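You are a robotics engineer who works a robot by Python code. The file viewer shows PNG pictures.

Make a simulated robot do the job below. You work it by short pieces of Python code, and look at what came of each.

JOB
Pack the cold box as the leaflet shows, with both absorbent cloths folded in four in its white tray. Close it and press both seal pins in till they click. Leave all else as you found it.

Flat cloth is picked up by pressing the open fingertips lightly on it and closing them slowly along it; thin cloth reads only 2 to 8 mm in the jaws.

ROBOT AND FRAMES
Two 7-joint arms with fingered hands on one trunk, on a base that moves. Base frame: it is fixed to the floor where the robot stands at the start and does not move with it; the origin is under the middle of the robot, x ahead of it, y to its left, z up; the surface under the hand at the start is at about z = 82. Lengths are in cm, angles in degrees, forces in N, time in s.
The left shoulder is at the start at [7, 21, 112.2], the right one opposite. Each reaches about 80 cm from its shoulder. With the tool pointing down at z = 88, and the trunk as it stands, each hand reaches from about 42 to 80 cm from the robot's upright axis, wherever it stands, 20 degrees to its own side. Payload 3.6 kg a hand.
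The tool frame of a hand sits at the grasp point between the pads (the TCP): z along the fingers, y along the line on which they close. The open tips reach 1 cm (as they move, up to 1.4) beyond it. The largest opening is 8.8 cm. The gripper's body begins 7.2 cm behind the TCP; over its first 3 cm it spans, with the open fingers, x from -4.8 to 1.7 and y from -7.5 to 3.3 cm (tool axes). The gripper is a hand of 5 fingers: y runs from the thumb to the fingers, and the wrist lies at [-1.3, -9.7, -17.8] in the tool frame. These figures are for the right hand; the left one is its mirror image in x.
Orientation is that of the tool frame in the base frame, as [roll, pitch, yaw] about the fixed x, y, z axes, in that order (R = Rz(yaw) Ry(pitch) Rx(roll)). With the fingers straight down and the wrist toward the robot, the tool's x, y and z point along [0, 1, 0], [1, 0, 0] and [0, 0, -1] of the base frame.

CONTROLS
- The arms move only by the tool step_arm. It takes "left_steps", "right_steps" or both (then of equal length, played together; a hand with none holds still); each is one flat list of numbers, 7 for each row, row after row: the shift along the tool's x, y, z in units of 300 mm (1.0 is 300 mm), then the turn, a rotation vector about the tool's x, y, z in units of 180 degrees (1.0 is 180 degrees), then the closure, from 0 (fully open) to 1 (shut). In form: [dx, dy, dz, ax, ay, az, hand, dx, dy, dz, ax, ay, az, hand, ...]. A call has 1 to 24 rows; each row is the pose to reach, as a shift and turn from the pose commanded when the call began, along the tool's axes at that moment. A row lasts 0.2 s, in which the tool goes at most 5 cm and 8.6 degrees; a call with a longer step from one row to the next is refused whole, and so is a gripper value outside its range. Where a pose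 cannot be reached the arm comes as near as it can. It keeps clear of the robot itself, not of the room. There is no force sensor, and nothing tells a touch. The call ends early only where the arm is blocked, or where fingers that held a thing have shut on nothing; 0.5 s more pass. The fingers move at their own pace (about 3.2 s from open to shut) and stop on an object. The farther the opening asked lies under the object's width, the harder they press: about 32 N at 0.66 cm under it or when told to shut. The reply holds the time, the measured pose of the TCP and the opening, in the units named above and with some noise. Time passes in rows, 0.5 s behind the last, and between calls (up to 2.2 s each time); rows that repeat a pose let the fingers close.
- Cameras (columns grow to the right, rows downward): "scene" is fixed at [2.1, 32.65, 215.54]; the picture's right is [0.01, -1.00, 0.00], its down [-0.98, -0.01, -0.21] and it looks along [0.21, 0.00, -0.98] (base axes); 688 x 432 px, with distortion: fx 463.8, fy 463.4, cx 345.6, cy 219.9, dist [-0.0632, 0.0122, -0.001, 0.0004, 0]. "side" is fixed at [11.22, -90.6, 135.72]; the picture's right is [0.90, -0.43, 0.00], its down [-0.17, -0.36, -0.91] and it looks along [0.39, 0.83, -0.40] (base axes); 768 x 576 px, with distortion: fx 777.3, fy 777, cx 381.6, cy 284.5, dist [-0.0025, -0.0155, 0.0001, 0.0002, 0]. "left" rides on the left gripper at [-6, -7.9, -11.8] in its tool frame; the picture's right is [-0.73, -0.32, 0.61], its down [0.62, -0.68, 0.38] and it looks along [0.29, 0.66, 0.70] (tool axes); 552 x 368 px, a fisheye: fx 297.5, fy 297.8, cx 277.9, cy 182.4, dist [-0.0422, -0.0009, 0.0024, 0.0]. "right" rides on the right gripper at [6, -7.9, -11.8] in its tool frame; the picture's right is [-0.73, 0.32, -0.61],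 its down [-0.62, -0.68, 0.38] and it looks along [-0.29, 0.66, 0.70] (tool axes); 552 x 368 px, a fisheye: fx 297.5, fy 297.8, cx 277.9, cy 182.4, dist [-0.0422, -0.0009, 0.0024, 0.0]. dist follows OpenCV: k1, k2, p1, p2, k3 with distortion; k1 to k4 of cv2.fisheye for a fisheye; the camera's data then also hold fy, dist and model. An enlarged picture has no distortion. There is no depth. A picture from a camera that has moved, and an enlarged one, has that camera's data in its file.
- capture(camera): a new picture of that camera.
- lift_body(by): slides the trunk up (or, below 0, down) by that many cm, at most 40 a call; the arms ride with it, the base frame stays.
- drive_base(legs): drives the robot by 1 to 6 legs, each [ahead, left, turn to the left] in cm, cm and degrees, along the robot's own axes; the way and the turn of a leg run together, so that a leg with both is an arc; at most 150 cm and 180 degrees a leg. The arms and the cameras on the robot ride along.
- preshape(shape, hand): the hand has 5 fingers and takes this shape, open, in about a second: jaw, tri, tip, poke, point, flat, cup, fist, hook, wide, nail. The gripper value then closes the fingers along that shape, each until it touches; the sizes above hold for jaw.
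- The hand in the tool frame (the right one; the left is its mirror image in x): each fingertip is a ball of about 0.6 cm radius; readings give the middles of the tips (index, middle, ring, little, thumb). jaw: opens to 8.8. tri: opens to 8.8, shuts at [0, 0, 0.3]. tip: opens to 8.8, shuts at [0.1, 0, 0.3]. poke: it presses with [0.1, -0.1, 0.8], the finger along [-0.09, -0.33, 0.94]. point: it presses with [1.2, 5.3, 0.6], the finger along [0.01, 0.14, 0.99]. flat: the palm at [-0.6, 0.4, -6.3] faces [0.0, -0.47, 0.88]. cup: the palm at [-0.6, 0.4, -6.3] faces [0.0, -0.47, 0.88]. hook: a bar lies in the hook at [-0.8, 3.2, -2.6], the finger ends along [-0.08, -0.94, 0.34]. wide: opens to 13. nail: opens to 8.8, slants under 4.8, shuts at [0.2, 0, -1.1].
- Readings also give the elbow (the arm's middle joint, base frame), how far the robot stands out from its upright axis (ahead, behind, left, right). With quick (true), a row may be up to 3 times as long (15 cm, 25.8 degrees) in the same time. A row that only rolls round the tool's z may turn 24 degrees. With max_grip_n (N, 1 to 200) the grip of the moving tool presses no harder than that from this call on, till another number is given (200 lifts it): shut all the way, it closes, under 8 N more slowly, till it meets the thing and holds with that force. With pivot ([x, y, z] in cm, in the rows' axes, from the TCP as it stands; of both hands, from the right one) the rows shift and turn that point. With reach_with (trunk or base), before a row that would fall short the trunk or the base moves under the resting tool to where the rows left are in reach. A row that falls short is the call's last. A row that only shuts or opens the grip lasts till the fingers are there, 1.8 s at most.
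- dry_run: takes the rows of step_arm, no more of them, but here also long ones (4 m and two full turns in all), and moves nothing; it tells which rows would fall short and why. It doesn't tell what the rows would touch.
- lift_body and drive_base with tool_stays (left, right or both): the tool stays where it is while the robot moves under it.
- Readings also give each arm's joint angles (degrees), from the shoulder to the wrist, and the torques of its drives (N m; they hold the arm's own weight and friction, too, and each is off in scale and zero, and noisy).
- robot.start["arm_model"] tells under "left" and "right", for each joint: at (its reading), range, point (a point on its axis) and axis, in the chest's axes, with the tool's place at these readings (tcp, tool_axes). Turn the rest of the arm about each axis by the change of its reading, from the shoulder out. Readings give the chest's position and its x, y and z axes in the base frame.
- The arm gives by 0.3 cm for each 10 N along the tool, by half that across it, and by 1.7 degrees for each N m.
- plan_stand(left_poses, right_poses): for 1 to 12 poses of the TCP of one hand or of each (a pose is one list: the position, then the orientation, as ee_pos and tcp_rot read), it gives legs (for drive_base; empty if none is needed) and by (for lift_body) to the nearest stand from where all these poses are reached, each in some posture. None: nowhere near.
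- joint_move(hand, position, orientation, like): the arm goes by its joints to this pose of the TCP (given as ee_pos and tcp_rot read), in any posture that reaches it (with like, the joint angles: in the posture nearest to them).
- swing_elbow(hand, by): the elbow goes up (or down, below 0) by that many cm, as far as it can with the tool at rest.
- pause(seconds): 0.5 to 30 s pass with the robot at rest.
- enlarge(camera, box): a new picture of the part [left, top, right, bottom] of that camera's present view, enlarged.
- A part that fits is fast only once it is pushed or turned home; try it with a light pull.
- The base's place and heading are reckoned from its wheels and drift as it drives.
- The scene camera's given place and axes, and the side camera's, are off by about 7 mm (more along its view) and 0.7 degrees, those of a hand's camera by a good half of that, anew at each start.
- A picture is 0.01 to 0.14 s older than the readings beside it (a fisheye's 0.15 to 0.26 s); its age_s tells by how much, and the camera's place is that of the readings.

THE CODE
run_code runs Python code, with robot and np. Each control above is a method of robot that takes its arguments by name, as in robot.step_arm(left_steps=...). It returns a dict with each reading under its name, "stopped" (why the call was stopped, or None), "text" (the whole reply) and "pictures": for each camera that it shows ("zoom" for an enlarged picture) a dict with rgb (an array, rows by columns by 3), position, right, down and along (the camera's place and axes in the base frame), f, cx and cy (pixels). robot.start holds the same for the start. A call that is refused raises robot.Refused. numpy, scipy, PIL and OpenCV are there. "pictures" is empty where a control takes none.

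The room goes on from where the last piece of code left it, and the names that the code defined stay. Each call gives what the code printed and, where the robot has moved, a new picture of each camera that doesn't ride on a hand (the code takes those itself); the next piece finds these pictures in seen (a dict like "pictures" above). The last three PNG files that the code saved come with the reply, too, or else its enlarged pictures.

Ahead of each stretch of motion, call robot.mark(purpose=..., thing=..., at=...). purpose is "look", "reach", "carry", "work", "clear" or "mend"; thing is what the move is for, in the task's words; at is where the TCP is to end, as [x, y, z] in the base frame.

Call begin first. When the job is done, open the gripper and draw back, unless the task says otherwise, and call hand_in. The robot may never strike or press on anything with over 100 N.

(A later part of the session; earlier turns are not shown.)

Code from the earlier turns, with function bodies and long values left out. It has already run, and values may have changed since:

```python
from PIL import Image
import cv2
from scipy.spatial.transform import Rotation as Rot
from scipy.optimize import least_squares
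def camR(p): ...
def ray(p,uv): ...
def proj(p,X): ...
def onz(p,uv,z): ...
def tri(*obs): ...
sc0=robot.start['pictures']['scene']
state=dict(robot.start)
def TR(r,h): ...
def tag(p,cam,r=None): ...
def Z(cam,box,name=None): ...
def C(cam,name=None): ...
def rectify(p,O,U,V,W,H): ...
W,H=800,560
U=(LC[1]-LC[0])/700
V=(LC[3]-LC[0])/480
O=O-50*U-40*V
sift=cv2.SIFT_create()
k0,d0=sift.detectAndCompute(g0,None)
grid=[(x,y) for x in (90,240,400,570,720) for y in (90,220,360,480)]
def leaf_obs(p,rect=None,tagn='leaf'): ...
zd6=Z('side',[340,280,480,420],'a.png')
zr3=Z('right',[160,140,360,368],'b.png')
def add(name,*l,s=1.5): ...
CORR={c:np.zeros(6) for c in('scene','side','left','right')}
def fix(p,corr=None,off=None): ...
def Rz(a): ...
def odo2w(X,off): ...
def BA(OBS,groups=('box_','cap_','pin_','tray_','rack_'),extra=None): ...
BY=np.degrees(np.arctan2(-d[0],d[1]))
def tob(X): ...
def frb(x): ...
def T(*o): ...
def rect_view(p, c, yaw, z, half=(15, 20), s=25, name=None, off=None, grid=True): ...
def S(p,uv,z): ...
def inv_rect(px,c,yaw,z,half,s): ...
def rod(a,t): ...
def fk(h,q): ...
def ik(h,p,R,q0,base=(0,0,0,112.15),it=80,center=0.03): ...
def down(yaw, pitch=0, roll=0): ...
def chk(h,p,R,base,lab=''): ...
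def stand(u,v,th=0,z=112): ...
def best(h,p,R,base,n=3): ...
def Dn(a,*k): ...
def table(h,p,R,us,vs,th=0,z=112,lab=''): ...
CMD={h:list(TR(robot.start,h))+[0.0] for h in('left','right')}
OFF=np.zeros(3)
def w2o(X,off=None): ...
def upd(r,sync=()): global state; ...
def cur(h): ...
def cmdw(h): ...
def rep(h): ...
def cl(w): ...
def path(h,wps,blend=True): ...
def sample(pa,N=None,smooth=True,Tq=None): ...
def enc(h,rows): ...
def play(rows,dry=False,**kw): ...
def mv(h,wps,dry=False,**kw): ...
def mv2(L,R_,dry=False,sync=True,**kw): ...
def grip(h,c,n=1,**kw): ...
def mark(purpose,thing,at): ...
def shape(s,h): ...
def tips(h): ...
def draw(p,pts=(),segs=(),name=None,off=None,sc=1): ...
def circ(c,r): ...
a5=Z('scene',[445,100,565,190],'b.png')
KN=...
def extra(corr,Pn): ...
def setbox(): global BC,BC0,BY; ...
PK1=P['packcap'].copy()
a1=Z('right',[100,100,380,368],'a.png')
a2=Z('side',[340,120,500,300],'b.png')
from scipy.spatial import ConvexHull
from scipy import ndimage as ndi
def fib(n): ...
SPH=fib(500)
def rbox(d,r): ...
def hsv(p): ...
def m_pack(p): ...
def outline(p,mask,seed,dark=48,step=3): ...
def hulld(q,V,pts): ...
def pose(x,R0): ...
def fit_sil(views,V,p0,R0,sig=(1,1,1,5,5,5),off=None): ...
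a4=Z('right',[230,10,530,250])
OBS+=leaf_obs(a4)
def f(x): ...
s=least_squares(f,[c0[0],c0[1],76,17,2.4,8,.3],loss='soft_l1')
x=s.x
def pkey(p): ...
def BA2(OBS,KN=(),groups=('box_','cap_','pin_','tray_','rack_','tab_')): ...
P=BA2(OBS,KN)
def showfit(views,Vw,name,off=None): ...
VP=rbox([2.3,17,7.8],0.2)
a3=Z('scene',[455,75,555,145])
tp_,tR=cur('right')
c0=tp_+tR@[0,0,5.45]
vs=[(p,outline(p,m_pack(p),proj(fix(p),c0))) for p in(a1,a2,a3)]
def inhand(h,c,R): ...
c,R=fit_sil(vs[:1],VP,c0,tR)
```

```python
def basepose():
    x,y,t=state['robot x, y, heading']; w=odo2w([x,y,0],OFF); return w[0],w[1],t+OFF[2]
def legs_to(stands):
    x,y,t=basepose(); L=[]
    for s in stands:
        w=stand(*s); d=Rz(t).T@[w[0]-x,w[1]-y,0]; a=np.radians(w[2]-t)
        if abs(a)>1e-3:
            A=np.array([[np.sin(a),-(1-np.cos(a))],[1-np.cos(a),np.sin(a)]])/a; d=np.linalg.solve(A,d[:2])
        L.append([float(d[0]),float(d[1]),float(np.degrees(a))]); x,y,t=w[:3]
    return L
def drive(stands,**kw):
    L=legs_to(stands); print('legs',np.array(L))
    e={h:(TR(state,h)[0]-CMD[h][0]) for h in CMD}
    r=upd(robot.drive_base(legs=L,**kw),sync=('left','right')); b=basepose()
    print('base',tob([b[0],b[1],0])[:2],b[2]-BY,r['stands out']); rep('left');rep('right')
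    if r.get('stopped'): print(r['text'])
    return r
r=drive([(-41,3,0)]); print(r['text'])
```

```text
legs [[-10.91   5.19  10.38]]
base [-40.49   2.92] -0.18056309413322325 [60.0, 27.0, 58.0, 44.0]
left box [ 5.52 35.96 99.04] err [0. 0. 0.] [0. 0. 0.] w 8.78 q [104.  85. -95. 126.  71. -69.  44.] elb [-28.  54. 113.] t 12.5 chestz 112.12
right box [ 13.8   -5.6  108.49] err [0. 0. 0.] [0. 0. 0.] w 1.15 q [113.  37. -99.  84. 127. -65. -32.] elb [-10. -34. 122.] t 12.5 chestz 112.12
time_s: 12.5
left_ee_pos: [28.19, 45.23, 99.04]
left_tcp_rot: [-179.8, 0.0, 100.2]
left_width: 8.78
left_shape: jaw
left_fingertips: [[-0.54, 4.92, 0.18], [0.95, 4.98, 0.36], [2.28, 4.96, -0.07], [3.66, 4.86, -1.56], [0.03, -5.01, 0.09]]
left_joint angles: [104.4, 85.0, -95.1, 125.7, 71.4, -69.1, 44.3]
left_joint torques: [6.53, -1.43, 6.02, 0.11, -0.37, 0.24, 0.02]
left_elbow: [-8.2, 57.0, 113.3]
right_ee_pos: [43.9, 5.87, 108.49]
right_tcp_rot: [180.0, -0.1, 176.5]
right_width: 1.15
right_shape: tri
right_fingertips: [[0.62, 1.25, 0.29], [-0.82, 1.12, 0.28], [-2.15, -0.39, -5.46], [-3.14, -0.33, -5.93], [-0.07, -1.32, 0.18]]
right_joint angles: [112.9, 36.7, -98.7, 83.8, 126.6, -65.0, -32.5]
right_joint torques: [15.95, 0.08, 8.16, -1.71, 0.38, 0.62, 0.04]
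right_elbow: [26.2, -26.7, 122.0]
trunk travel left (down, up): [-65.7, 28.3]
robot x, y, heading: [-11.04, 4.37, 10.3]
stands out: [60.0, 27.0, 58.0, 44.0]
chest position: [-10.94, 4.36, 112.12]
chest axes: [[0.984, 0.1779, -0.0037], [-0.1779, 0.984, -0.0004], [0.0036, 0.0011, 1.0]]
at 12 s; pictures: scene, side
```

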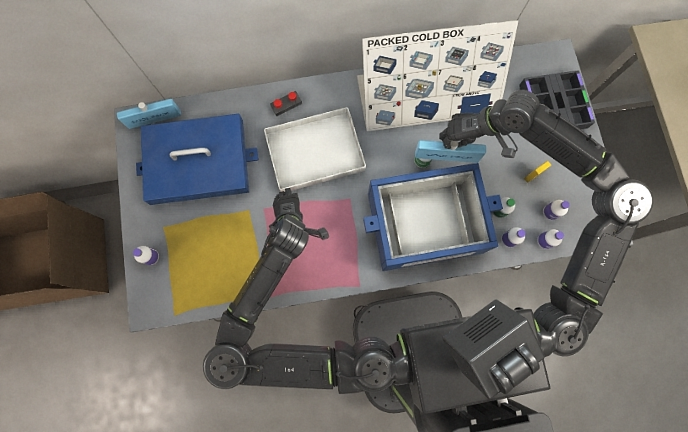

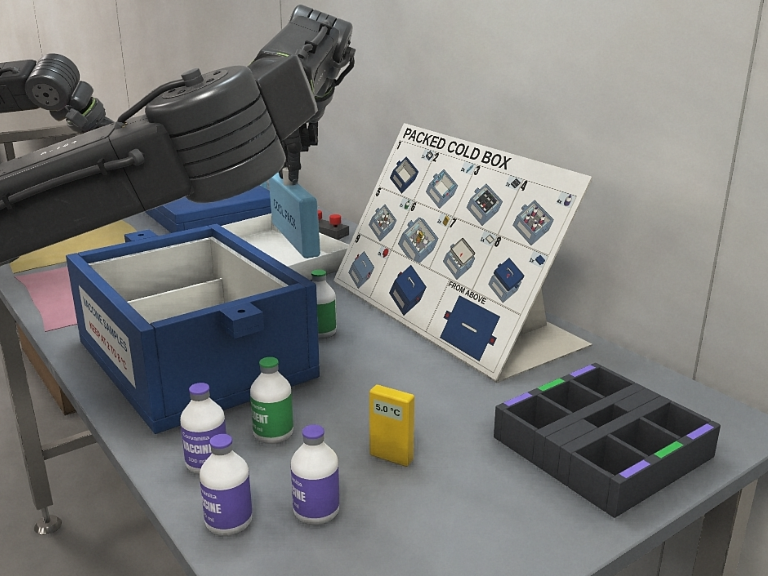

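```python
zs_box=Z('scene',[360,160,510,280]); zs_cl=Z('scene',[150,190,370,325]); zs_tray=Z('scene',[255,80,385,200]); zs_log=Z('scene',[510,150,570,195])
def toolfor(G,c,R): 
    Rt=R@G[1].T; return c-Rt@G[0],Rt
G=(np.array([-0.19,-0.05,5.81]),Rot.from_rotvec(np.radians([0.22,-0.52,1.6])).as_matrix())
pt,Rt=toolfor(G,frb([0,11.0,97.2+3.9]),Dn(0)); print(tob(pt))
w=[(pt+[0,0,1],Rt,None,3),(pt,Rt,None,1.5)]
mv('right',w,dry=True); 
mv('right',w)
a1=Z('right',[60,60,400,368],'a.png'); a2=Z('side',[60,100,300,340],'b.png'); a3=Z('scene',[345,160,465,280],'c.png')
```

```text
[  0.02  11.14 106.91]
12 rows; every row is in reach
right fingertips at the last pose, as now bent (base frame): [[28.2, 20.7, 106.6], [28.5, 19.2, 106.6], [27.2, 17.6, 112.4], [27.4, 16.7, 112.8], [25.9, 19.5, 106.7]]
right box [ -0.08  11.2  106.9 ] err [-0.11  0.04 -0.01] [-0.22 -0.02  0.02] w 1.15 q [ 144.    3. -112.  111.   98.  -63.  102.] elb [-15. -17. 136.] t 15.5 chestz 112.18
at 15 s; pictures: scene, side, a.png, b.png, c.png
```

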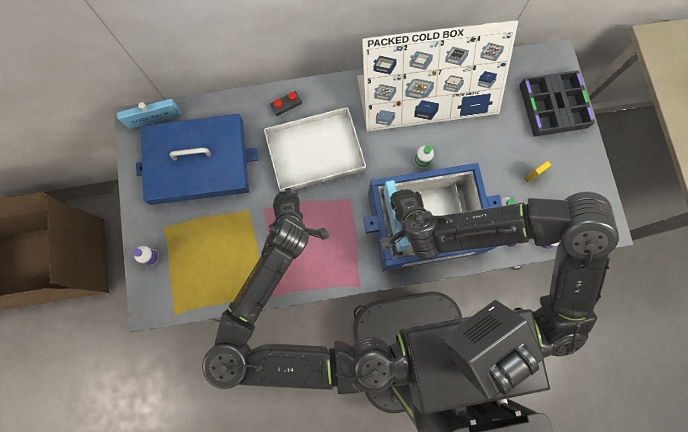

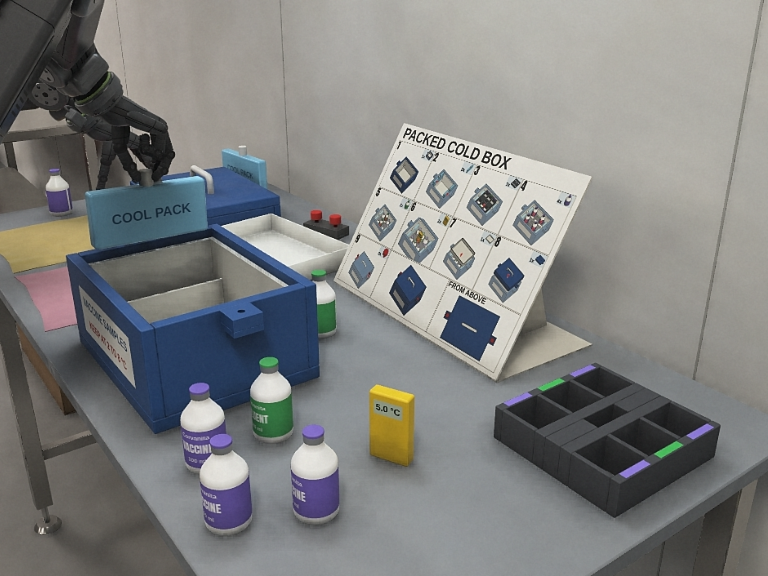

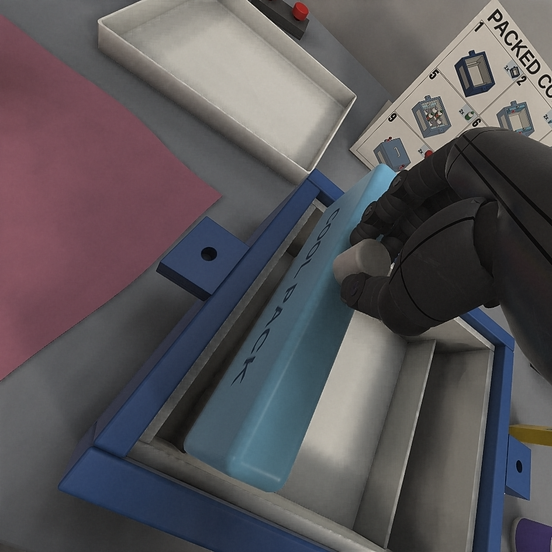

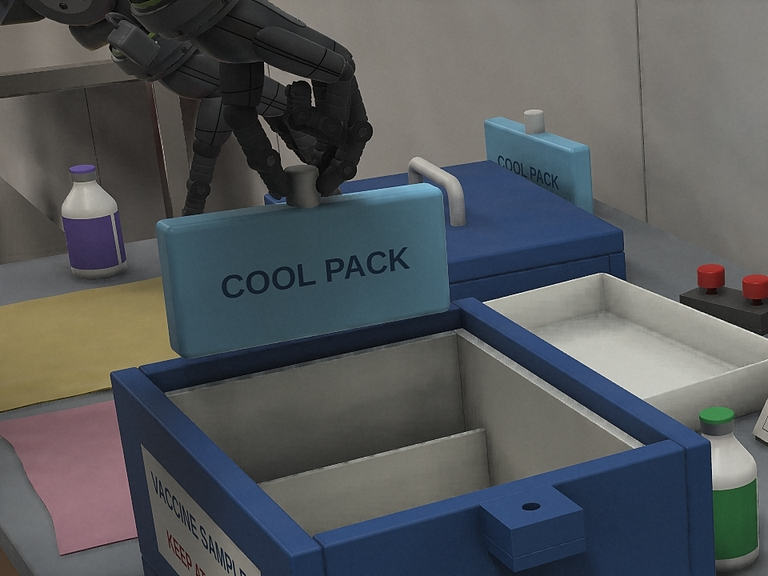

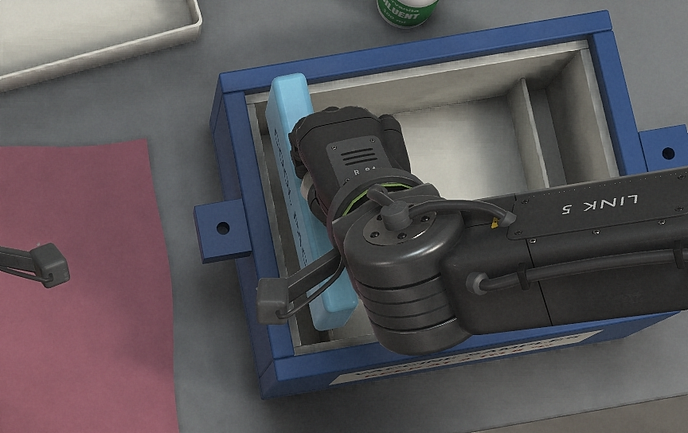

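```python
def reg(obs,setit=True,sig=(3,3,3)):
    # obs: (pic, world point, uv, sigma)
    global OFF
    def f(x,ret=False):
        e=[]
        for p,X,uv,s in obs:
            q=fix(p,{p['cam']:CORR[p['cam']]+x[3:9]},off=x[:3]); e.append((proj(q,X)-uv)/(1 if ret else s))
        if ret: return np.array(e)
        return np.r_[np.concatenate(e),(x[:3]-OFF)/sig,x[3:9]/[.06,.06,.06,.12,.12,.12]]
    s=least_squares(f,np.r_[OFF,np.zeros(6)],loss='soft_l1',f_scale=2); e=f(s.x,True)
    print('OFF',s.x[:3],'nuis',s.x[3:],'res',np.round(np.hypot(*e.T),1))
    if setit: OFF=s.x[:3].copy()
    return s.x
def leaf_reg(p):
    q=fix(p,off=OFF); im,uv=rectify(q,O,U,V,W,H)
    g=cv2.cvtColor(im,cv2.COLOR_RGB2GRAY); k,d=sift.detectAndCompute(g,None)
    m=[a for a,b in cv2.BFMatcher().knnMatch(d0,d,k=2) if a.distance<0.75*b.distance]
    A=np.float32([k0[a.queryIdx].pt for a in m]);B=np.float32([k[a.trainIdx].pt for a in m])
    Hm,inl=cv2.findHomography(A,B,cv2.RANSAC,1.5); inl=inl.ravel()>0
    hull=cv2.convexHull(A[inl]); out=[]
    for g_ in grid:
        if cv2.pointPolygonTest(hull,g_,True)>-25 and f'leaf{g_}' in P:
            b=cv2.perspectiveTransform(np.float32([[g_]]),Hm)[0,0]
            out.append((p,P[f'leaf{g_}'],proj(q,O+b[0]*U+b[1]*V),1.5))
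    print('leaf',inl.sum(),len(out)); return out
ob=[(a1,P['box_holeL'],(209,254),1),(a1,P['box_holeR'],(519.5,466),1),(a1,P['tab_pinkFR'],(221,196),1.5),(a1,P['tray_NL'],(97,22),2.5),(a1,P['tray_FR'],(356,97),2.5),(a1,P['tray_NR'],(311,171),2.5),(a1,frb([-11.65,14.9,96.1]),(57,487),3)]
a4=Z('right',[250,0,450,150])
reg(ob+leaf_reg(a4))
def m_pack(p):
    h=hsv(p); return (h[...,0]>86)&(h[...,0]<104)&(h[...,1]>55)&(h[...,2]>40)
def boxlines():
    L=[]
    for (a,b,z) in((11.65,14.9,96.1),(10.05,13.25,96.1),(9.3,12.6,94.65)): L.append(frb([[a,b,z],[a,-b,z],[-a,-b,z],[-a,b,z],[a,b,z]]))
    for v in(9.65,-9.65,9.35,-9.35): L.append(frb([[9.3,v,89.1],[-9.3,v,89.1]]))
    return L+[circ(P['box_holeL'],.48),circ(P['box_holeR'],.48)]
def fitpack(h,pics,G0=(np.array([0,0,5.7]),np.eye(3)),name='a.png'):
    tp_,tR=cur(h); c0=tp_+tR@G0[0]
    vs=[(p,outline(p,m_pack(p),proj(fix(p,off=OFF),c0+tR@[0,-5,0]))) for p in pics]
    c,R=fit_sil(vs,VP,c0,tR@G0[1],off=OFF); G=inhand(h,c,R); showfit(vs,VP@R.T+c,name,off=OFF)
    print('centre',tob(c),'bottom ends',tob(c+R@[0,8.5,3.9]),tob(c+R@[0,-8.5,3.9])); return G
fitpack('right',[a1]);fitpack('right',[a2,a3]);G=fitpack('right',[a1,a2,a3])
draw(a1,[],boxlines(),'b.png',off=OFF,sc=1.5);
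```

```text
leaf 231 7
OFF [-0.04 -0.05  0.09] nuis [ 0.03 -0.02 -0.03  0.07  0.13 -0.  ] res [0.3 0.4 0.5 1.2 0.3 2.6 1.5 0.4 0.2 0.3 0.3 0.3 0.3 0.4]
rms [np.float64(0.48)] [138]
in hand [-0.26 -0.1   5.69] [ 2.   -2.19  0.17]
centre [ -0.22  10.9  101.21] bottom ends [ 8.15 11.   97.05] [-8.84 10.55 97.58]
rms [np.float64(0.4), np.float64(0.01)] [188, 1]
in hand [-0.64 -0.26  5.24] [ 3.23 -4.39 -4.15]
centre [ -0.37  10.52 101.66] bottom ends [ 7.88 11.08 97.3 ] [-9.01  9.38 98.24]
rms [np.float64(0.39), np.float64(0.82), np.float64(11.97)] [138, 188, 1]
in hand [-0.15 -0.1   5.43] [ 2.27 -4.07 -0.69]
centre [ -0.22  11.02 101.47] bottom ends [ 8.13 11.1  97.27] [-8.84 10.41 97.89]
at 15 s; pictures: a.png, b.png
```

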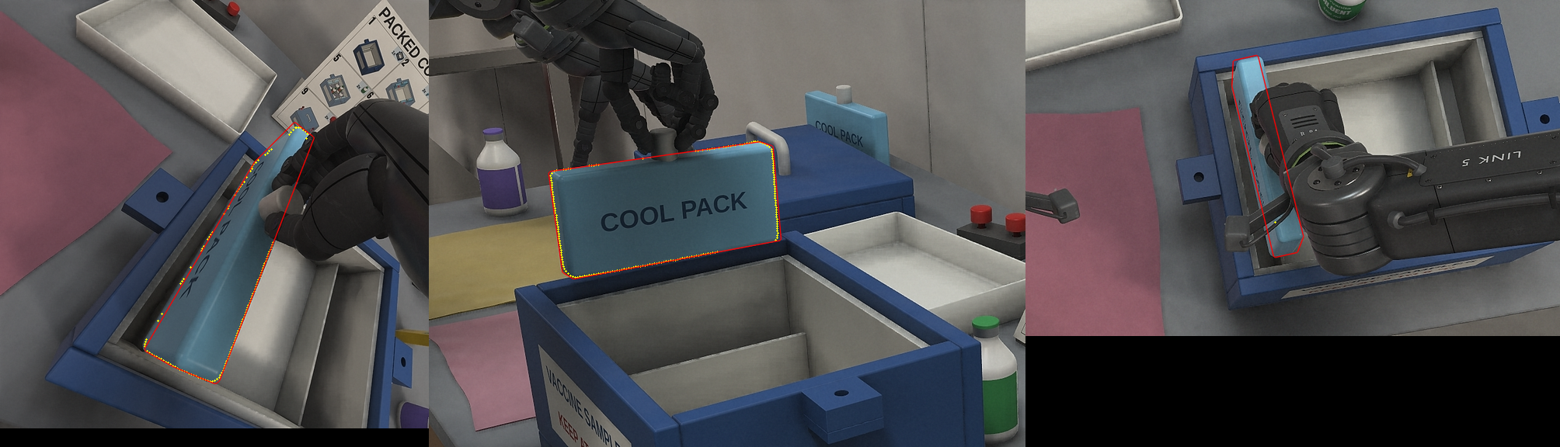

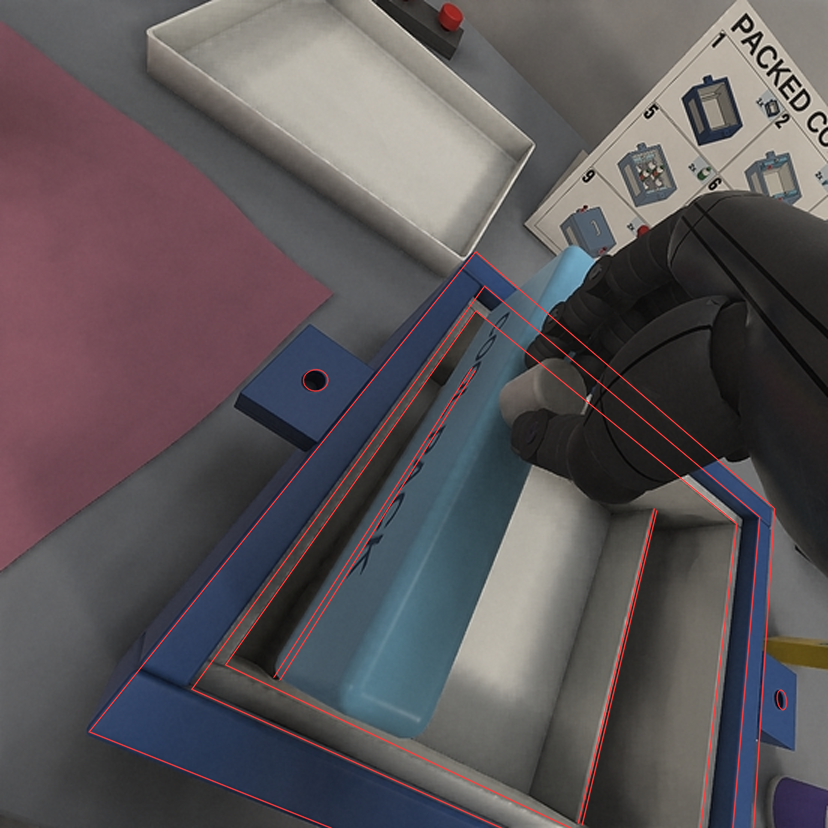

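```python
def outline2(p,mask,Vw,off=None,grow=14,dark=48,step=3,tol=2.0):
    uv=proj(fix(p,off=off),Vw); hl=uv[ConvexHull(uv).vertices]; reg_=np.zeros(mask.shape,np.uint8); cv2.fillPoly(reg_,[np.round(hl).astype(np.int32)],1)
    big=cv2.dilate(reg_,cv2.getStructuringElement(cv2.MORPH_ELLIPSE,(2*grow+1,2*grow+1)))>0
    m=ndi.binary_opening(mask&big,iterations=2); lab,n=ndi.label(m)
    keep=[i for i in range(1,n+1) if ((lab==i)&(reg_>0)).sum()>max(40,0.5*(lab==i).sum())]
    m=np.isin(lab,keep); cs=cv2.findContours(m.astype(np.uint8),cv2.RETR_EXTERNAL,cv2.CHAIN_APPROX_NONE)[0]
    c=np.concatenate([x[:,0,:] for x in cs]); hull=cv2.convexHull(c); h=hsv(p); dk=ndi.binary_dilation((h[...,2]<dark)&~ndi.binary_fill_holes(m),iterations=3); H_,W_=m.shape
    return np.array([q for q in c[::step] if 2<q[0]<W_-3 and 2<q[1]<H_-3 and not dk[q[1],q[0]] and cv2.pointPolygonTest(hull,(float(q[0]),float(q[1])),True)<tol],float)
def fitpack(h,pics,G0=(np.array([0,0,5.7]),np.eye(3)),name='a.png'):
    tp_,tR=cur(h); c0=tp_+tR@G0[0]; R0=tR@G0[1]
    vs=[(p,outline2(p,m_pack(p),VP@R0.T+c0,off=OFF,dark=36)) for p in pics]
    c,R=fit_sil(vs,VP,c0,R0,off=OFF); G=inhand(h,c,R); showfit(vs,VP@R.T+c,name,off=OFF)
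    print('centre',tob(c),'bottom ends',tob(c+R@[0,8.5,3.9]),tob(c+R@[0,-8.5,3.9])); return G
a1b=Z('right',[130,100,330,368]); a3=Z('scene',[372,172,432,262])
fitpack('right',[a1b],G);fitpack('right',[a2,a3],G);G=fitpack('right',[a1b,a2,a3],G)
```

```text
rms [np.float64(0.54)] [230]
in hand [-0.24 -0.1   5.66] [ 1.98 -1.73  0.19]
centre [ -0.22  10.93 101.23] bottom ends [ 8.16 11.05 97.07] [-8.83 10.6  97.6 ]
rms [np.float64(0.81), np.float64(0.68)] [216, 108]
in hand [-0.2  -0.11  5.42] [ 1.94 -1.84  0.39]
centre [ -0.24  10.97 101.48] bottom ends [ 8.14 11.06 97.33] [-8.85 10.67 97.84]
rms [np.float64(0.52), np.float64(0.77), np.float64(0.96)] [230, 216, 108]
in hand [-0.18 -0.1   5.44] [ 2.04 -2.14  0.39]
centre [ -0.23  10.99 101.46] bottom ends [ 8.14 11.05 97.29] [-8.84 10.67 97.83]
at 15 s; pictures: a.png
```

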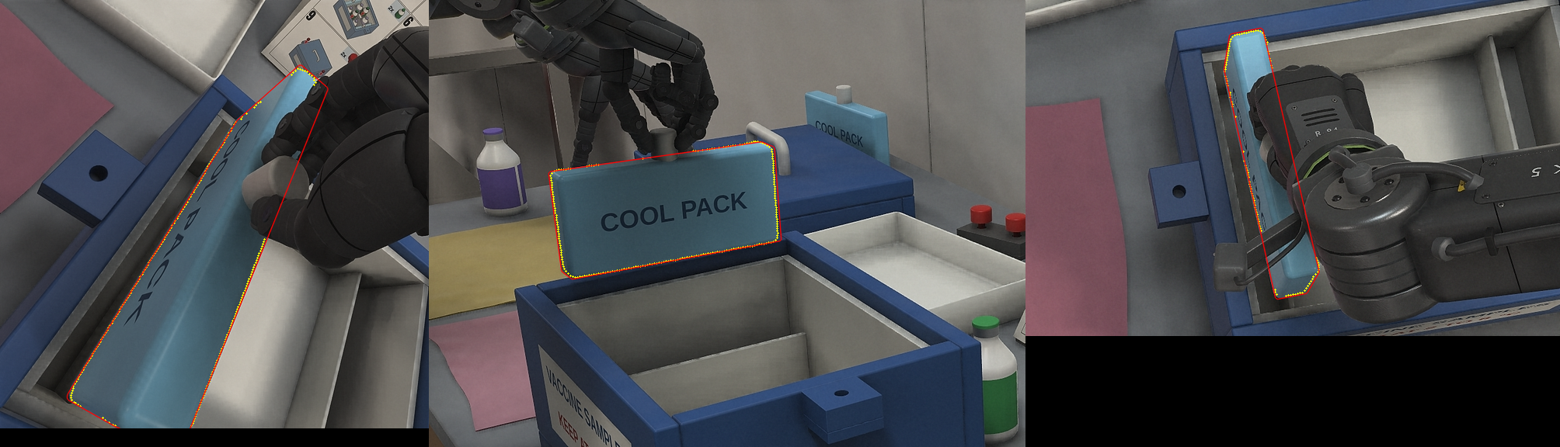

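```python
def aim(h,p,R):
    pm,Rm=cur(h); pc,Rc=cmdw(h)
    return np.array(p)-(pm-pc),(Rm@Rc.T).T@R
pt,Rt=aim('right',*toolfor(G,frb([0,11.13,97.0+3.9]),Dn(0)))
mv('right',[(pt,Rt,None,0.5,1.5),(pt+[0,0,-7.2],None,None,1.6)])
a1=Z('right',[130,100,330,368]); a2=Z('side',[70,150,250,330]); a3=Z('scene',[372,172,432,262],'b.png')
G=fitpack('right',[a1,a3],G)
```

```text
right box [-0.07 11.15 99.19] err [-0.11  0.09  0.03] [0.04 0.08 0.1 ] w 1.15 q [ 137.   -1. -117.  118.   82.  -60.  120.] elb [-12. -15. 134.] t 17.3 chestz 112.19
rms [np.float64(0.96), np.float64(2.19)] [149, 102]
in hand [-1.1   0.05  5.48] [  1.77 -14.46  -1.37]
centre [ 0.17 10.28 93.67] bottom ends [ 8.7   9.7  89.88] [-8.29  9.22 89.84]
at 17 s; pictures: scene, side, b.png, a.png
```

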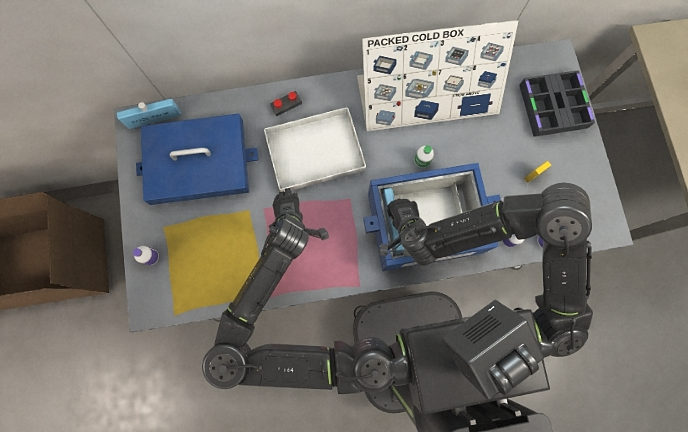

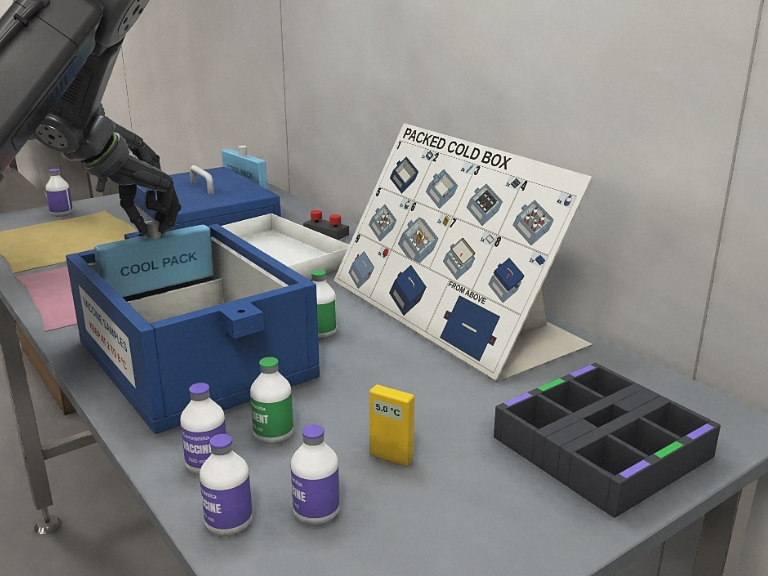

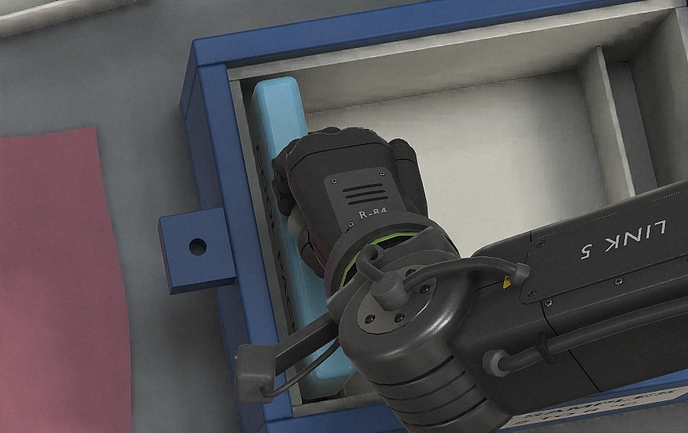

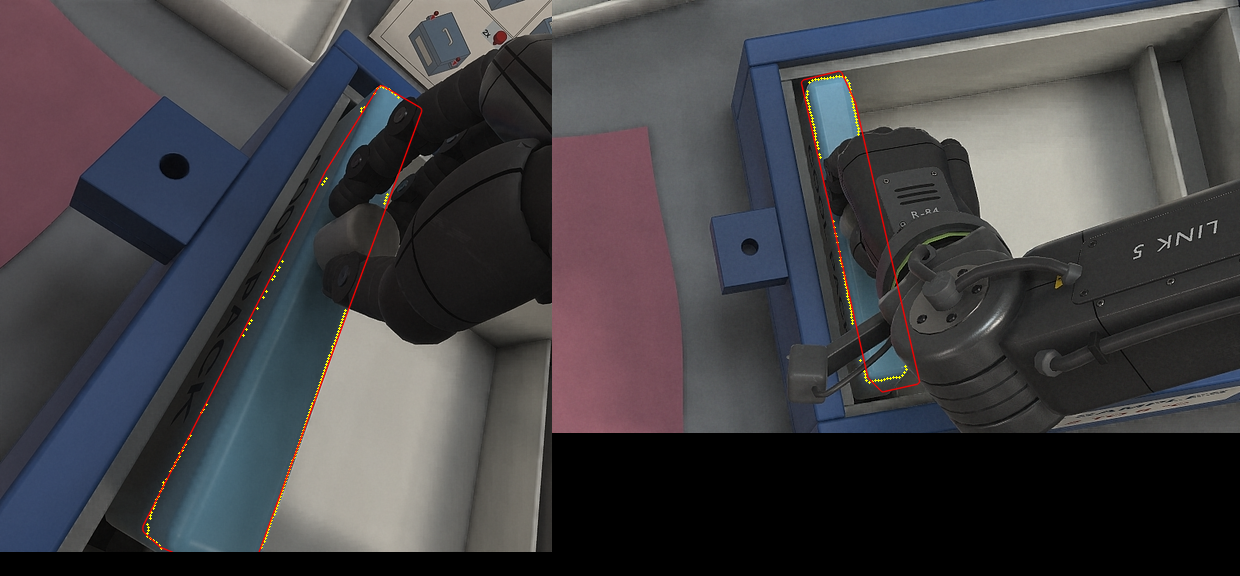

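```python
G=(np.array([-0.18,-0.1,5.44]),Rot.from_rotvec(np.radians([2.04,-2.14,0.39])).as_matrix())
def bright(p,g=0.55): q=dict(p); q['rgb']=(255*(p['rgb']/255.)**g).astype(np.uint8); return q
def cubelines(c,R,d):
    d=np.array(d)/2; L=[]
    for z in(-1,1): L.append(np.array([[1,1,z],[1,-1,z],[-1,-1,z],[-1,1,z],[1,1,z]])*d@R.T+c)
    for x in(-1,1):
        for y in(-1,1): L.append(np.array([[x,y,-1],[x,y,1]])*d@R.T+c)
    return L
tp_,tR=cur('right'); c=tp_+tR@G[0]; R=tR@G[1]; print(tob(c+R@[0,8.5,3.9]),tob(c+R@[0,-8.5,3.9]))
draw(bright(a1),[],cubelines(c,R,[2.3,17,7.8]),'a.png',off=OFF,sc=1.5); draw(bright(a2),[],cubelines(c,R,[2.3,17,7.8]),'b.png',off=OFF); draw(bright(a3),[],cubelines(c,R,[2.3,17,7.8]),'c.png',off=OFF,sc=1.5);
```

```text
[ 8.51 11.23 89.84] [-8.49 11.2  89.85]
at 17 s; pictures: a.png, b.png, c.png
```

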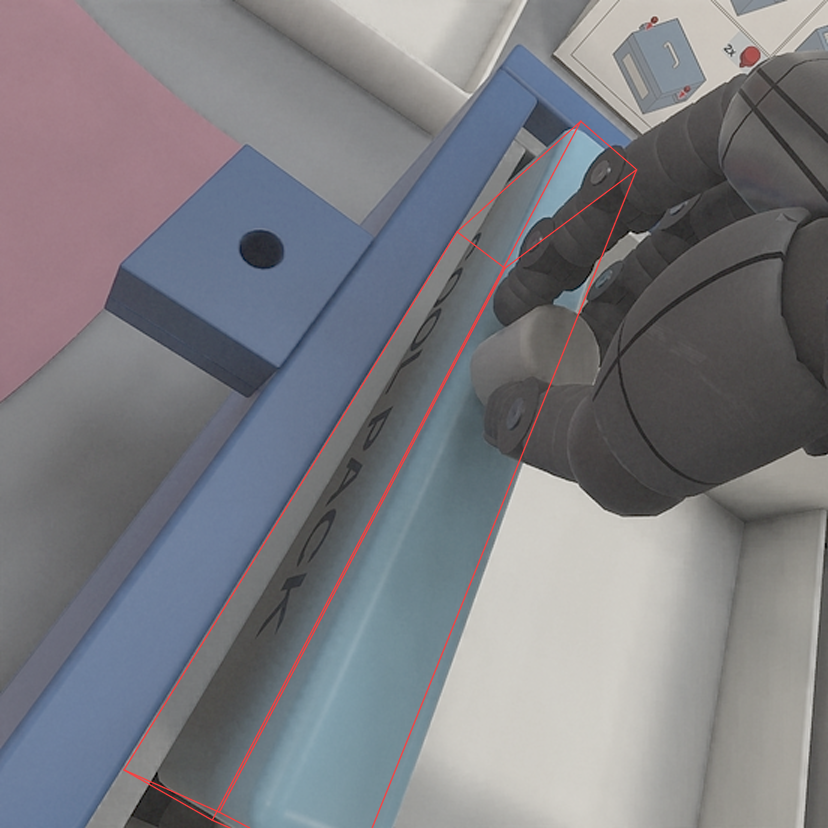

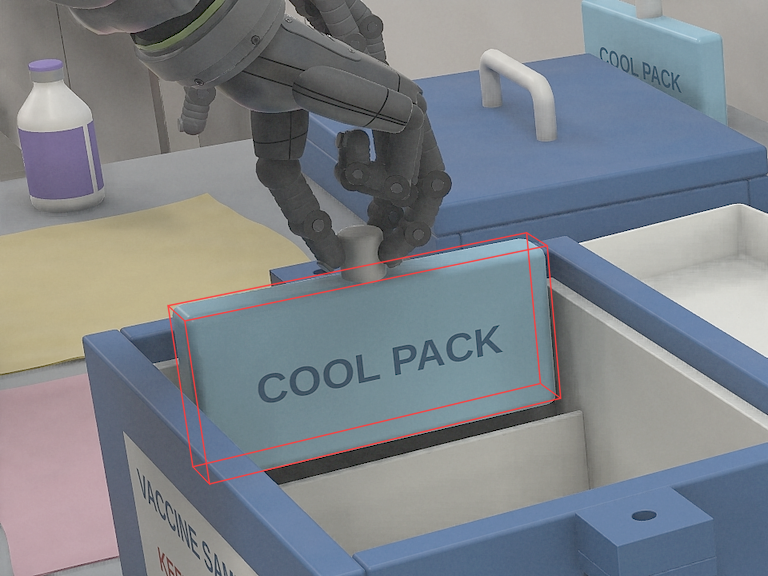

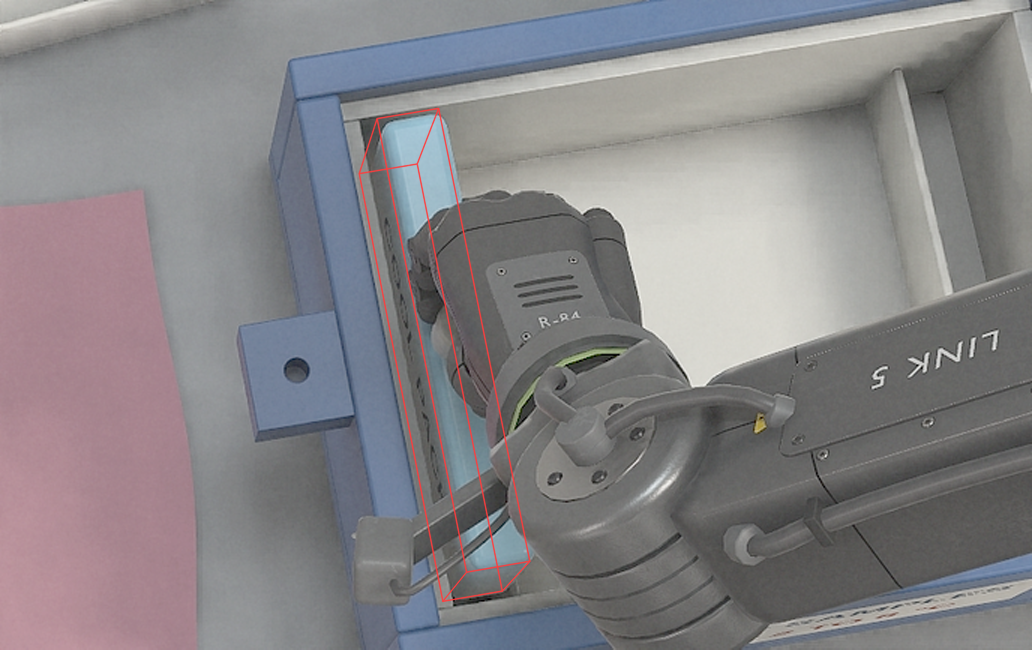

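```python
pc,Rc=cmdw('right'); p1=pc+Rz(BY)@[0,0.1,-0.3]; R1=Rz(-0.7)@Rc
mv('right',[(p1,R1,None,0.5,1),(p1+[0,0,-1.6],None,None,0.6),(p1+[0,0,-5.0],None,None,1.2),(p1+[0,0,-5.85],None,None,0.6)])
print(state['right_fingertips'],state['right_joint torques'])
a1=Z('right',[100,60,380,368]); a2=Z('side',[70,170,250,330])
tp_,tR=cur('right'); c=tp_+tR@G[0]; R=tR@G[1]; print(tob(c+R@[0,8.5,3.9]),tob(c+R@[0,-8.5,3.9]))
draw(bright(a1),[],cubelines(c,R,[2.3,17,7.8])[:1],'a.png',off=OFF,sc=1.3); draw(bright(a2),[],cubelines(c,R,[2.3,17,7.8])[:1],'b.png',off=OFF);
```

```text
right box [-0.02 11.24 93.53] err [-0.05  0.09  0.52] [ 0.01 -0.33 -0.02] w 1.19 q [ 122.   -2. -116.  117.   69.  -70.  126.] elb [ -7. -15. 127.] t 19.4 chestz 112.2
[[0.69, 0.99, 0.34], [-1.12, 0.96, 0.22], [-2.15, -0.39, -5.46], [-3.14, -0.33, -5.93], [-0.15, -1.29, 0.21]] [6.45, 1.8, 2.32, -0.29, 0.52, 0.18, -0.13]
[ 8.63 11.18 84.24] [-8.36 11.4  84.14]
at 19 s; pictures: scene, side, a.png, b.png
```

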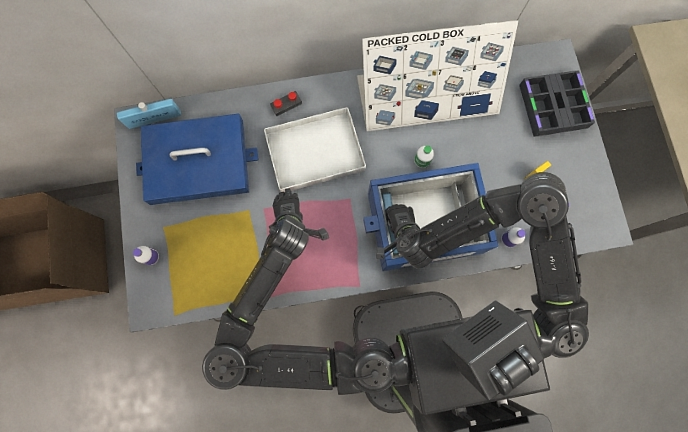

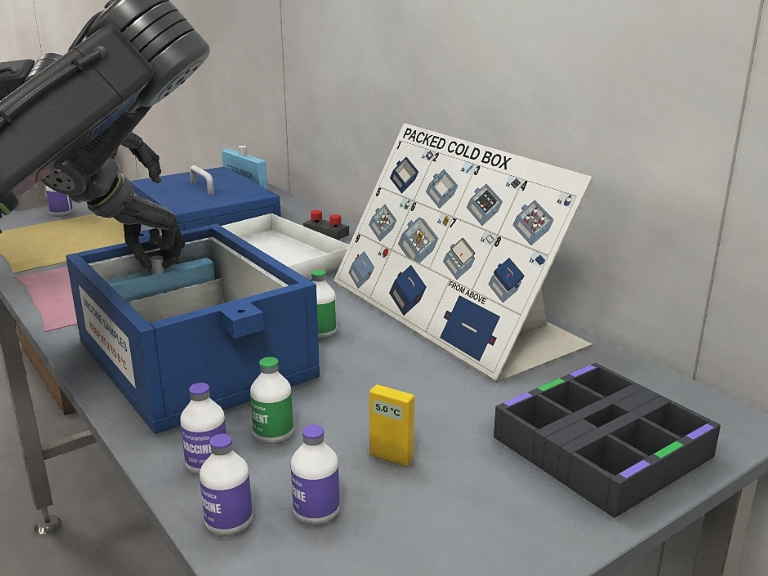

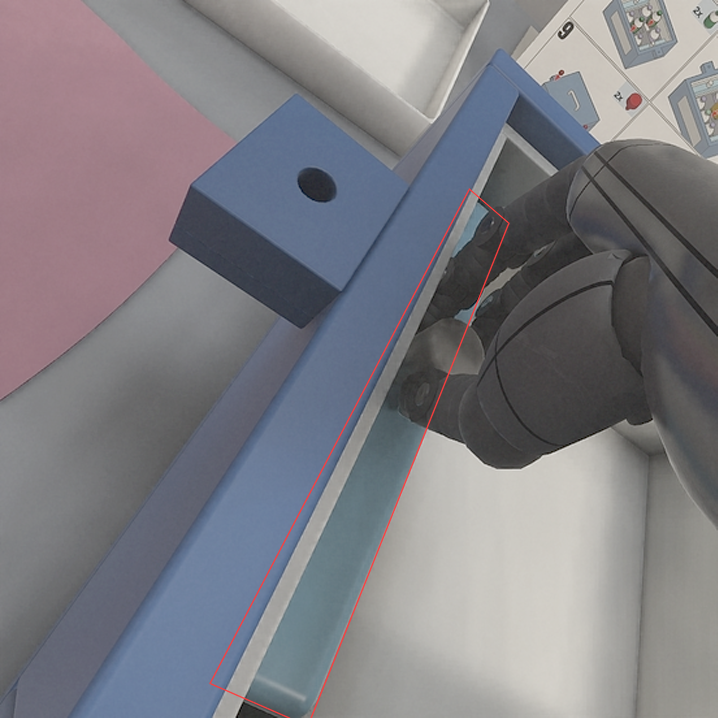

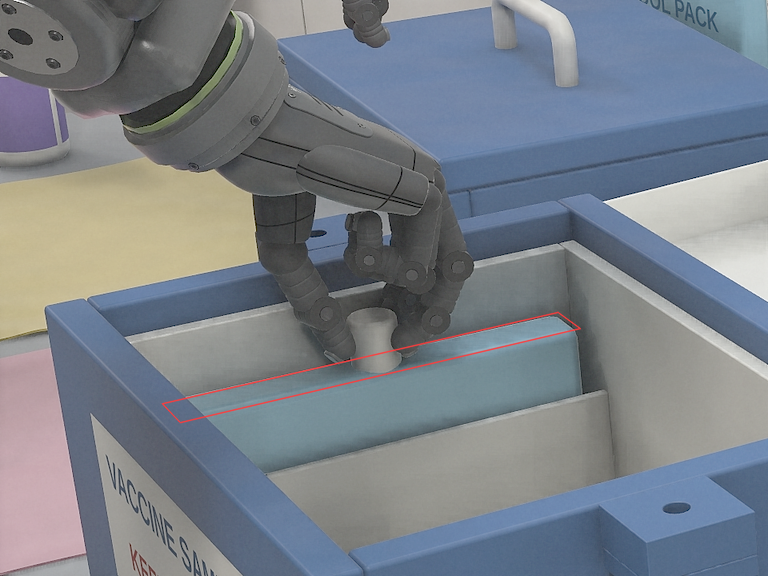

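```python
def rel(p):
    x,y,t=basepose(); return Rz(t)@np.array(p,float)+[x,y,0]
def Drel(a,*k): return down(basepose()[2]+a,*k)
home=rel([43,-34,107]); mark('clear','cool pack',home)
pc,Rc=cmdw('right')
mv('right',[(pc+[0,0,0.45],None,cl(3.4),0.5,1)]); grip('right',cl(3.4))
w=[(pc+Rz(BY)@[0,-0.2,4],None,None,1.5),(pc+Rz(BY)@[0,-2,10],None,None,3),(home,Drel(30),None,4)]
mv('right',w)
a1=Z('scene',[360,160,510,280],'a.png'); a2=Z('side',[70,200,250,335],'b.png')
```

```text
right box [-0.02 11.18 93.44] err [-0.04  0.03 -0.02] [-0.12 -0.15 -0.01] w 2.02 q [ 122.   -1. -116.  118.   69.  -70.  126.] elb [ -7. -15. 127.] t 20.2 chestz 112.15
right box [-0.06 11.18 93.49] err [-0.08  0.02  0.03] [-0.12 -0.15 -0.01] w 3.38 q [ 122.   -2. -116.  118.   69.  -70.  126.] elb [ -7. -15. 127.] t 21.1 chestz 112.16
right box [  2.33 -31.22 107.06] err [-0.08  0.03  0.06] [-0.1  -0.35 -0.1 ] w 3.38 q [ 143.   87. -120.  117.  102.  -72.    2.] elb [-30. -49. 114.] t 25.6 chestz 112.16
at 26 s; pictures: scene, side, a.png, b.png
```

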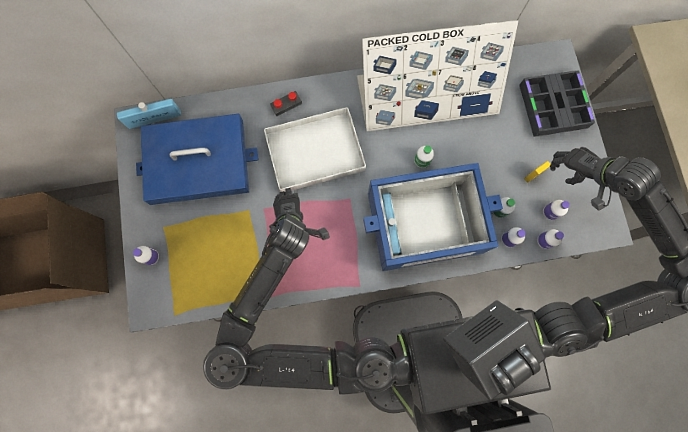

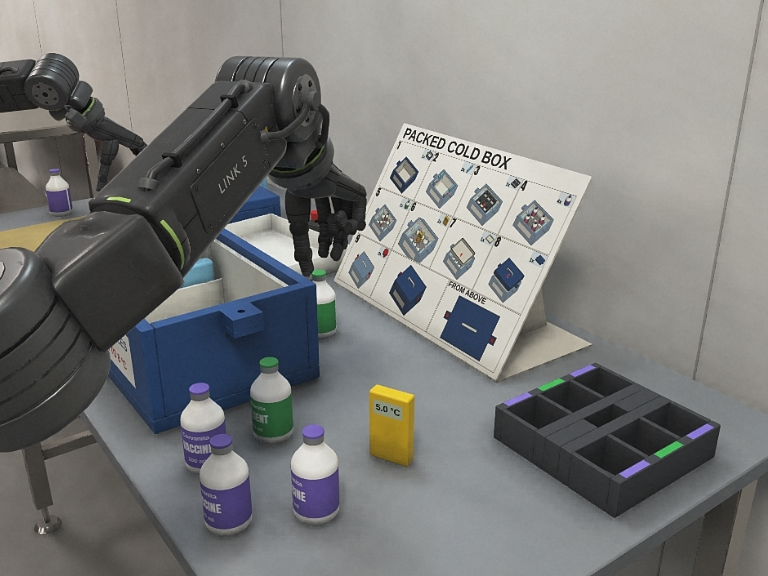

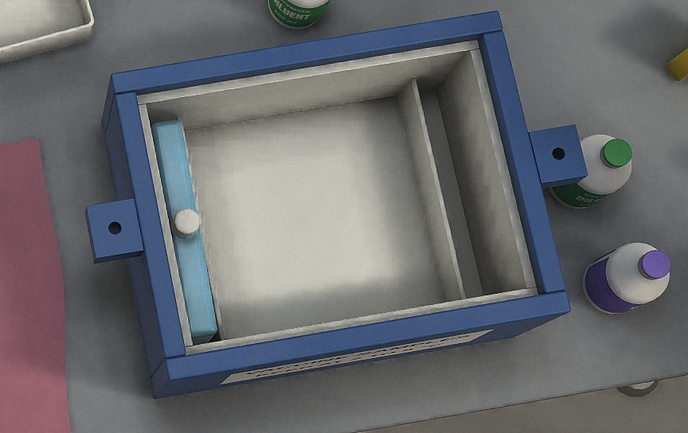

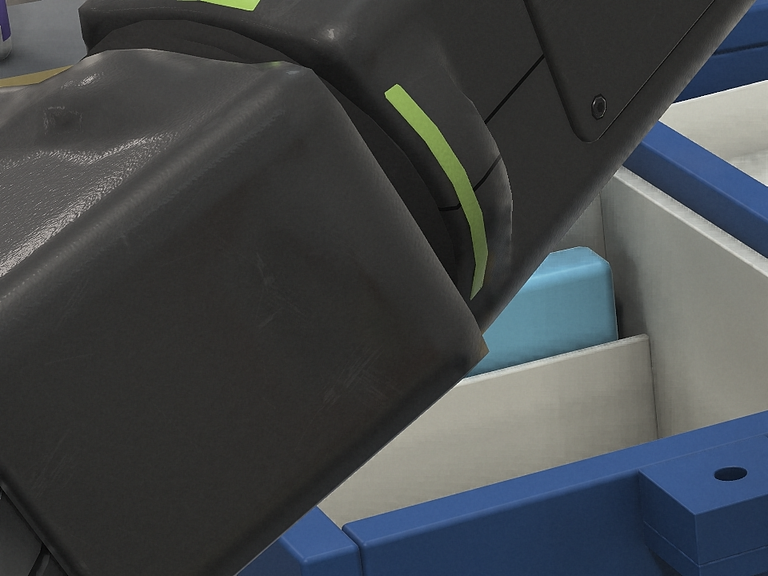

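```python
print('wall',tob(S(sc0,[(5,196),(115,180)],0)), 'foot R',tob(S(a1,(637,386),1)))
b1=Z('scene',[105,85,195,145]); b2=Z('side',[205,135,285,195])
c0=np.array([61.3,92.2,85.9]); R0=down(106.5)
vs=[(p,outline2(p,m_pack(p),VP@R0.T+c0,grow=40,dark=36)) for p in(b1,)]
c,R=fit_sil(vs,VP,c0,R0,sig=(1,1,.02,.02,.02,5)); showfit(vs+[(b2,[])],VP@R.T+c,'a.png'); PK2=c.copy(); hd2=np.degrees(np.arctan2(R[1,1],R[0,1])); print(c,tob(c),hd2)
for s in[(-21,53,-25),(-20,54,-25),(-19,54,-25),(-20,54,-32),(-22,55,-30)]:
    print(s,[np.round(best('left',np.r_[PK2[:2],z],down(hd2-180),stand(*s))[0],1) for z in(91.3,97,108)], tob(best('left',np.r_[PK2[:2],91.3],down(hd2-180),stand(*s))[2])[[3,5]])
```

```text
wall [[ 62.1  183.36   0.  ]
 [ 60.65 127.42   0.  ]] foot R [-13.97 -55.5    1.  ]
rms [np.float64(1.23)] [314]
[61.38 92.17 85.89] [46.69 76.09 85.89] 105.66572210732922
(-21, 53, -25) [np.float64(6.4), np.float64(-0.2), np.float64(-4.7)] [[ 18.13  88.52 112.39]
 [ 47.08  85.85 109.09]]
(-20, 54, -25) [np.float64(8.7), np.float64(2.3), np.float64(-3.8)] [[ 18.37  90.4  112.47]
 [ 47.08  85.85 109.09]]
(-19, 54, -25) [np.float64(9.6), np.float64(3.0), np.float64(-3.5)] [[ 18.53  91.31 112.44]
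 [ 47.08  85.85 109.09]]
(-20, 54, -32) [np.float64(7.5), np.float64(-0.6), np.float64(-6.3)] [[ 18.3   90.35 111.91]
 [ 47.08  85.85 109.09]]
(-22, 55, -30) [np.float64(7.1), np.float64(-0.2), np.float64(-4.8)] [[ 18.2   89.42 112.2 ]
 [ 47.08  85.85 109.09]]
at 26 s; pictures: a.png
```

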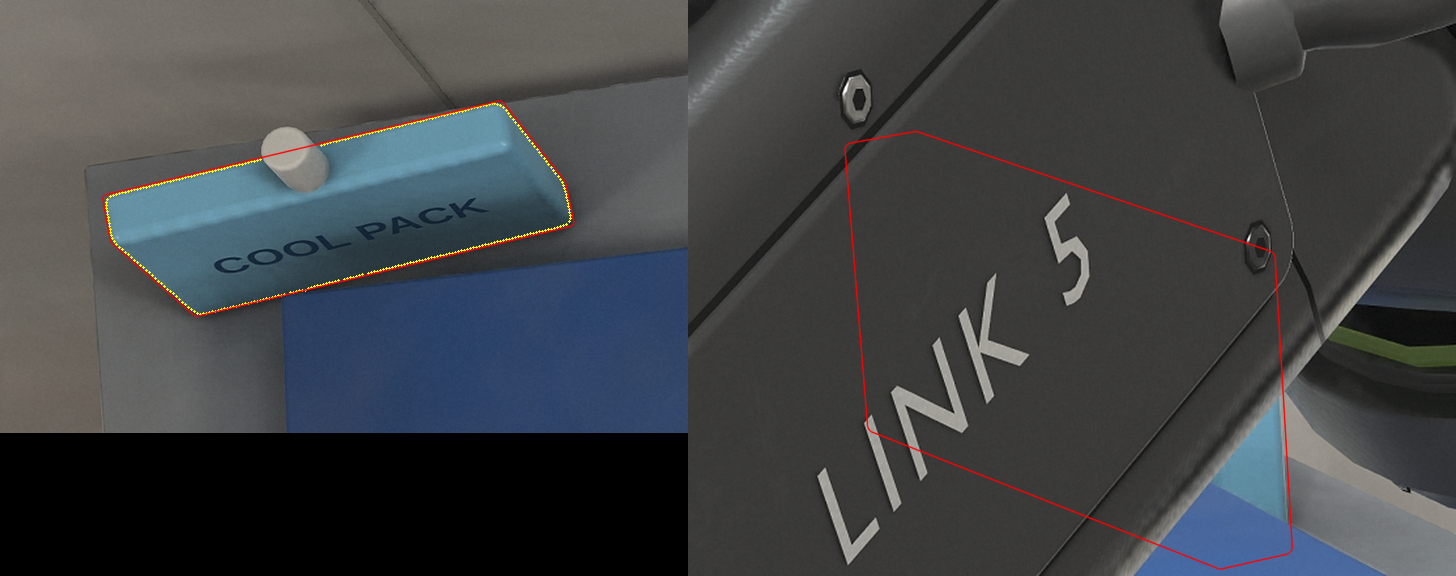

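```python
for s in[(-19,54,-25,112),(-19,54,-25,120),(-19,54,-25,126),(-17,54,-20,112),(-17,54,-20,120),(-17,55,-15,112),(-17,55,-15,120)]:
    print(s,[np.round(best('left',np.r_[PK2[:2],z],down(hd2-180),stand(*s),1)[0],1) for z in(91.3,95,100)], np.round(best('left',np.r_[PK2[:2],91.3],down(hd2-180),stand(*s),1)[1]))
for bz in (112,120):
  print(bz,[np.round(best('left',frb([0,-11.1,z]),Dn(0),stand(-41,-3,0,bz),1)[0],1) for z in(93.4,100,107)],
   [np.round(best('right',frb([30,-48.2,z]),Dn(90),stand(-27,-24,0,bz),1)[0],1) for z in(85,92,102)],
   [np.round(best('right',frb([0,0,z]),Dn(0),stand(-42,-3,0,bz),1)[0],1) for z in(87,95,102)])
```

```text
(-19, 54, -25, 112) [np.float64(8.3), np.float64(4.0), np.float64(-1.1)] [ 89.  75. -95.  66. 128. -73. -75.]
(-19, 54, -25, 120) [np.float64(15.5), np.float64(12.7), np.float64(7.5)] [ 75.  71. -91.  62. 131. -65. -83.]
(-19, 54, -25, 126) [np.float64(18.1), np.float64(16.8), np.float64(13.6)] [ 62.  67. -83.  55. 132. -63. -90.]
(-17, 54, -20, 112) [np.float64(10.1), np.float64(6.0), np.float64(-0.2)] [ 90.  70. -95.  70. 127. -71. -73.]
(-17, 54, -20, 120) [np.float64(16.8), np.float64(14.2), np.float64(9.4)] [ 75.  67. -90.  66. 128. -64. -80.]
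(-17, 55, -15, 112) [np.float64(10.3), np.float64(6.7), np.float64(1.3)] [ 89.  61. -95.  66. 127. -71. -72.]
(-17, 55, -15, 120) [np.float64(15.9), np.float64(13.9), np.float64(9.7)] [ 77.  58. -90.  62. 126. -65. -79.]
112 [np.float64(16.7), np.float64(17.9), np.float64(16.3)] [np.float64(13.5), np.float64(8.4), np.float64(-0.5)] [np.float64(15.0), np.float64(18.1), np.float64(18.3)]
120 [np.float64(8.9), np.float64(16.2), np.float64(17.9)] [np.float64(16.2), np.float64(13.9), np.float64(6.6)] [np.float64(6.9), np.float64(15.0), np.float64(17.9)]
at 26 s; pictures: none, as the robot has not moved
```

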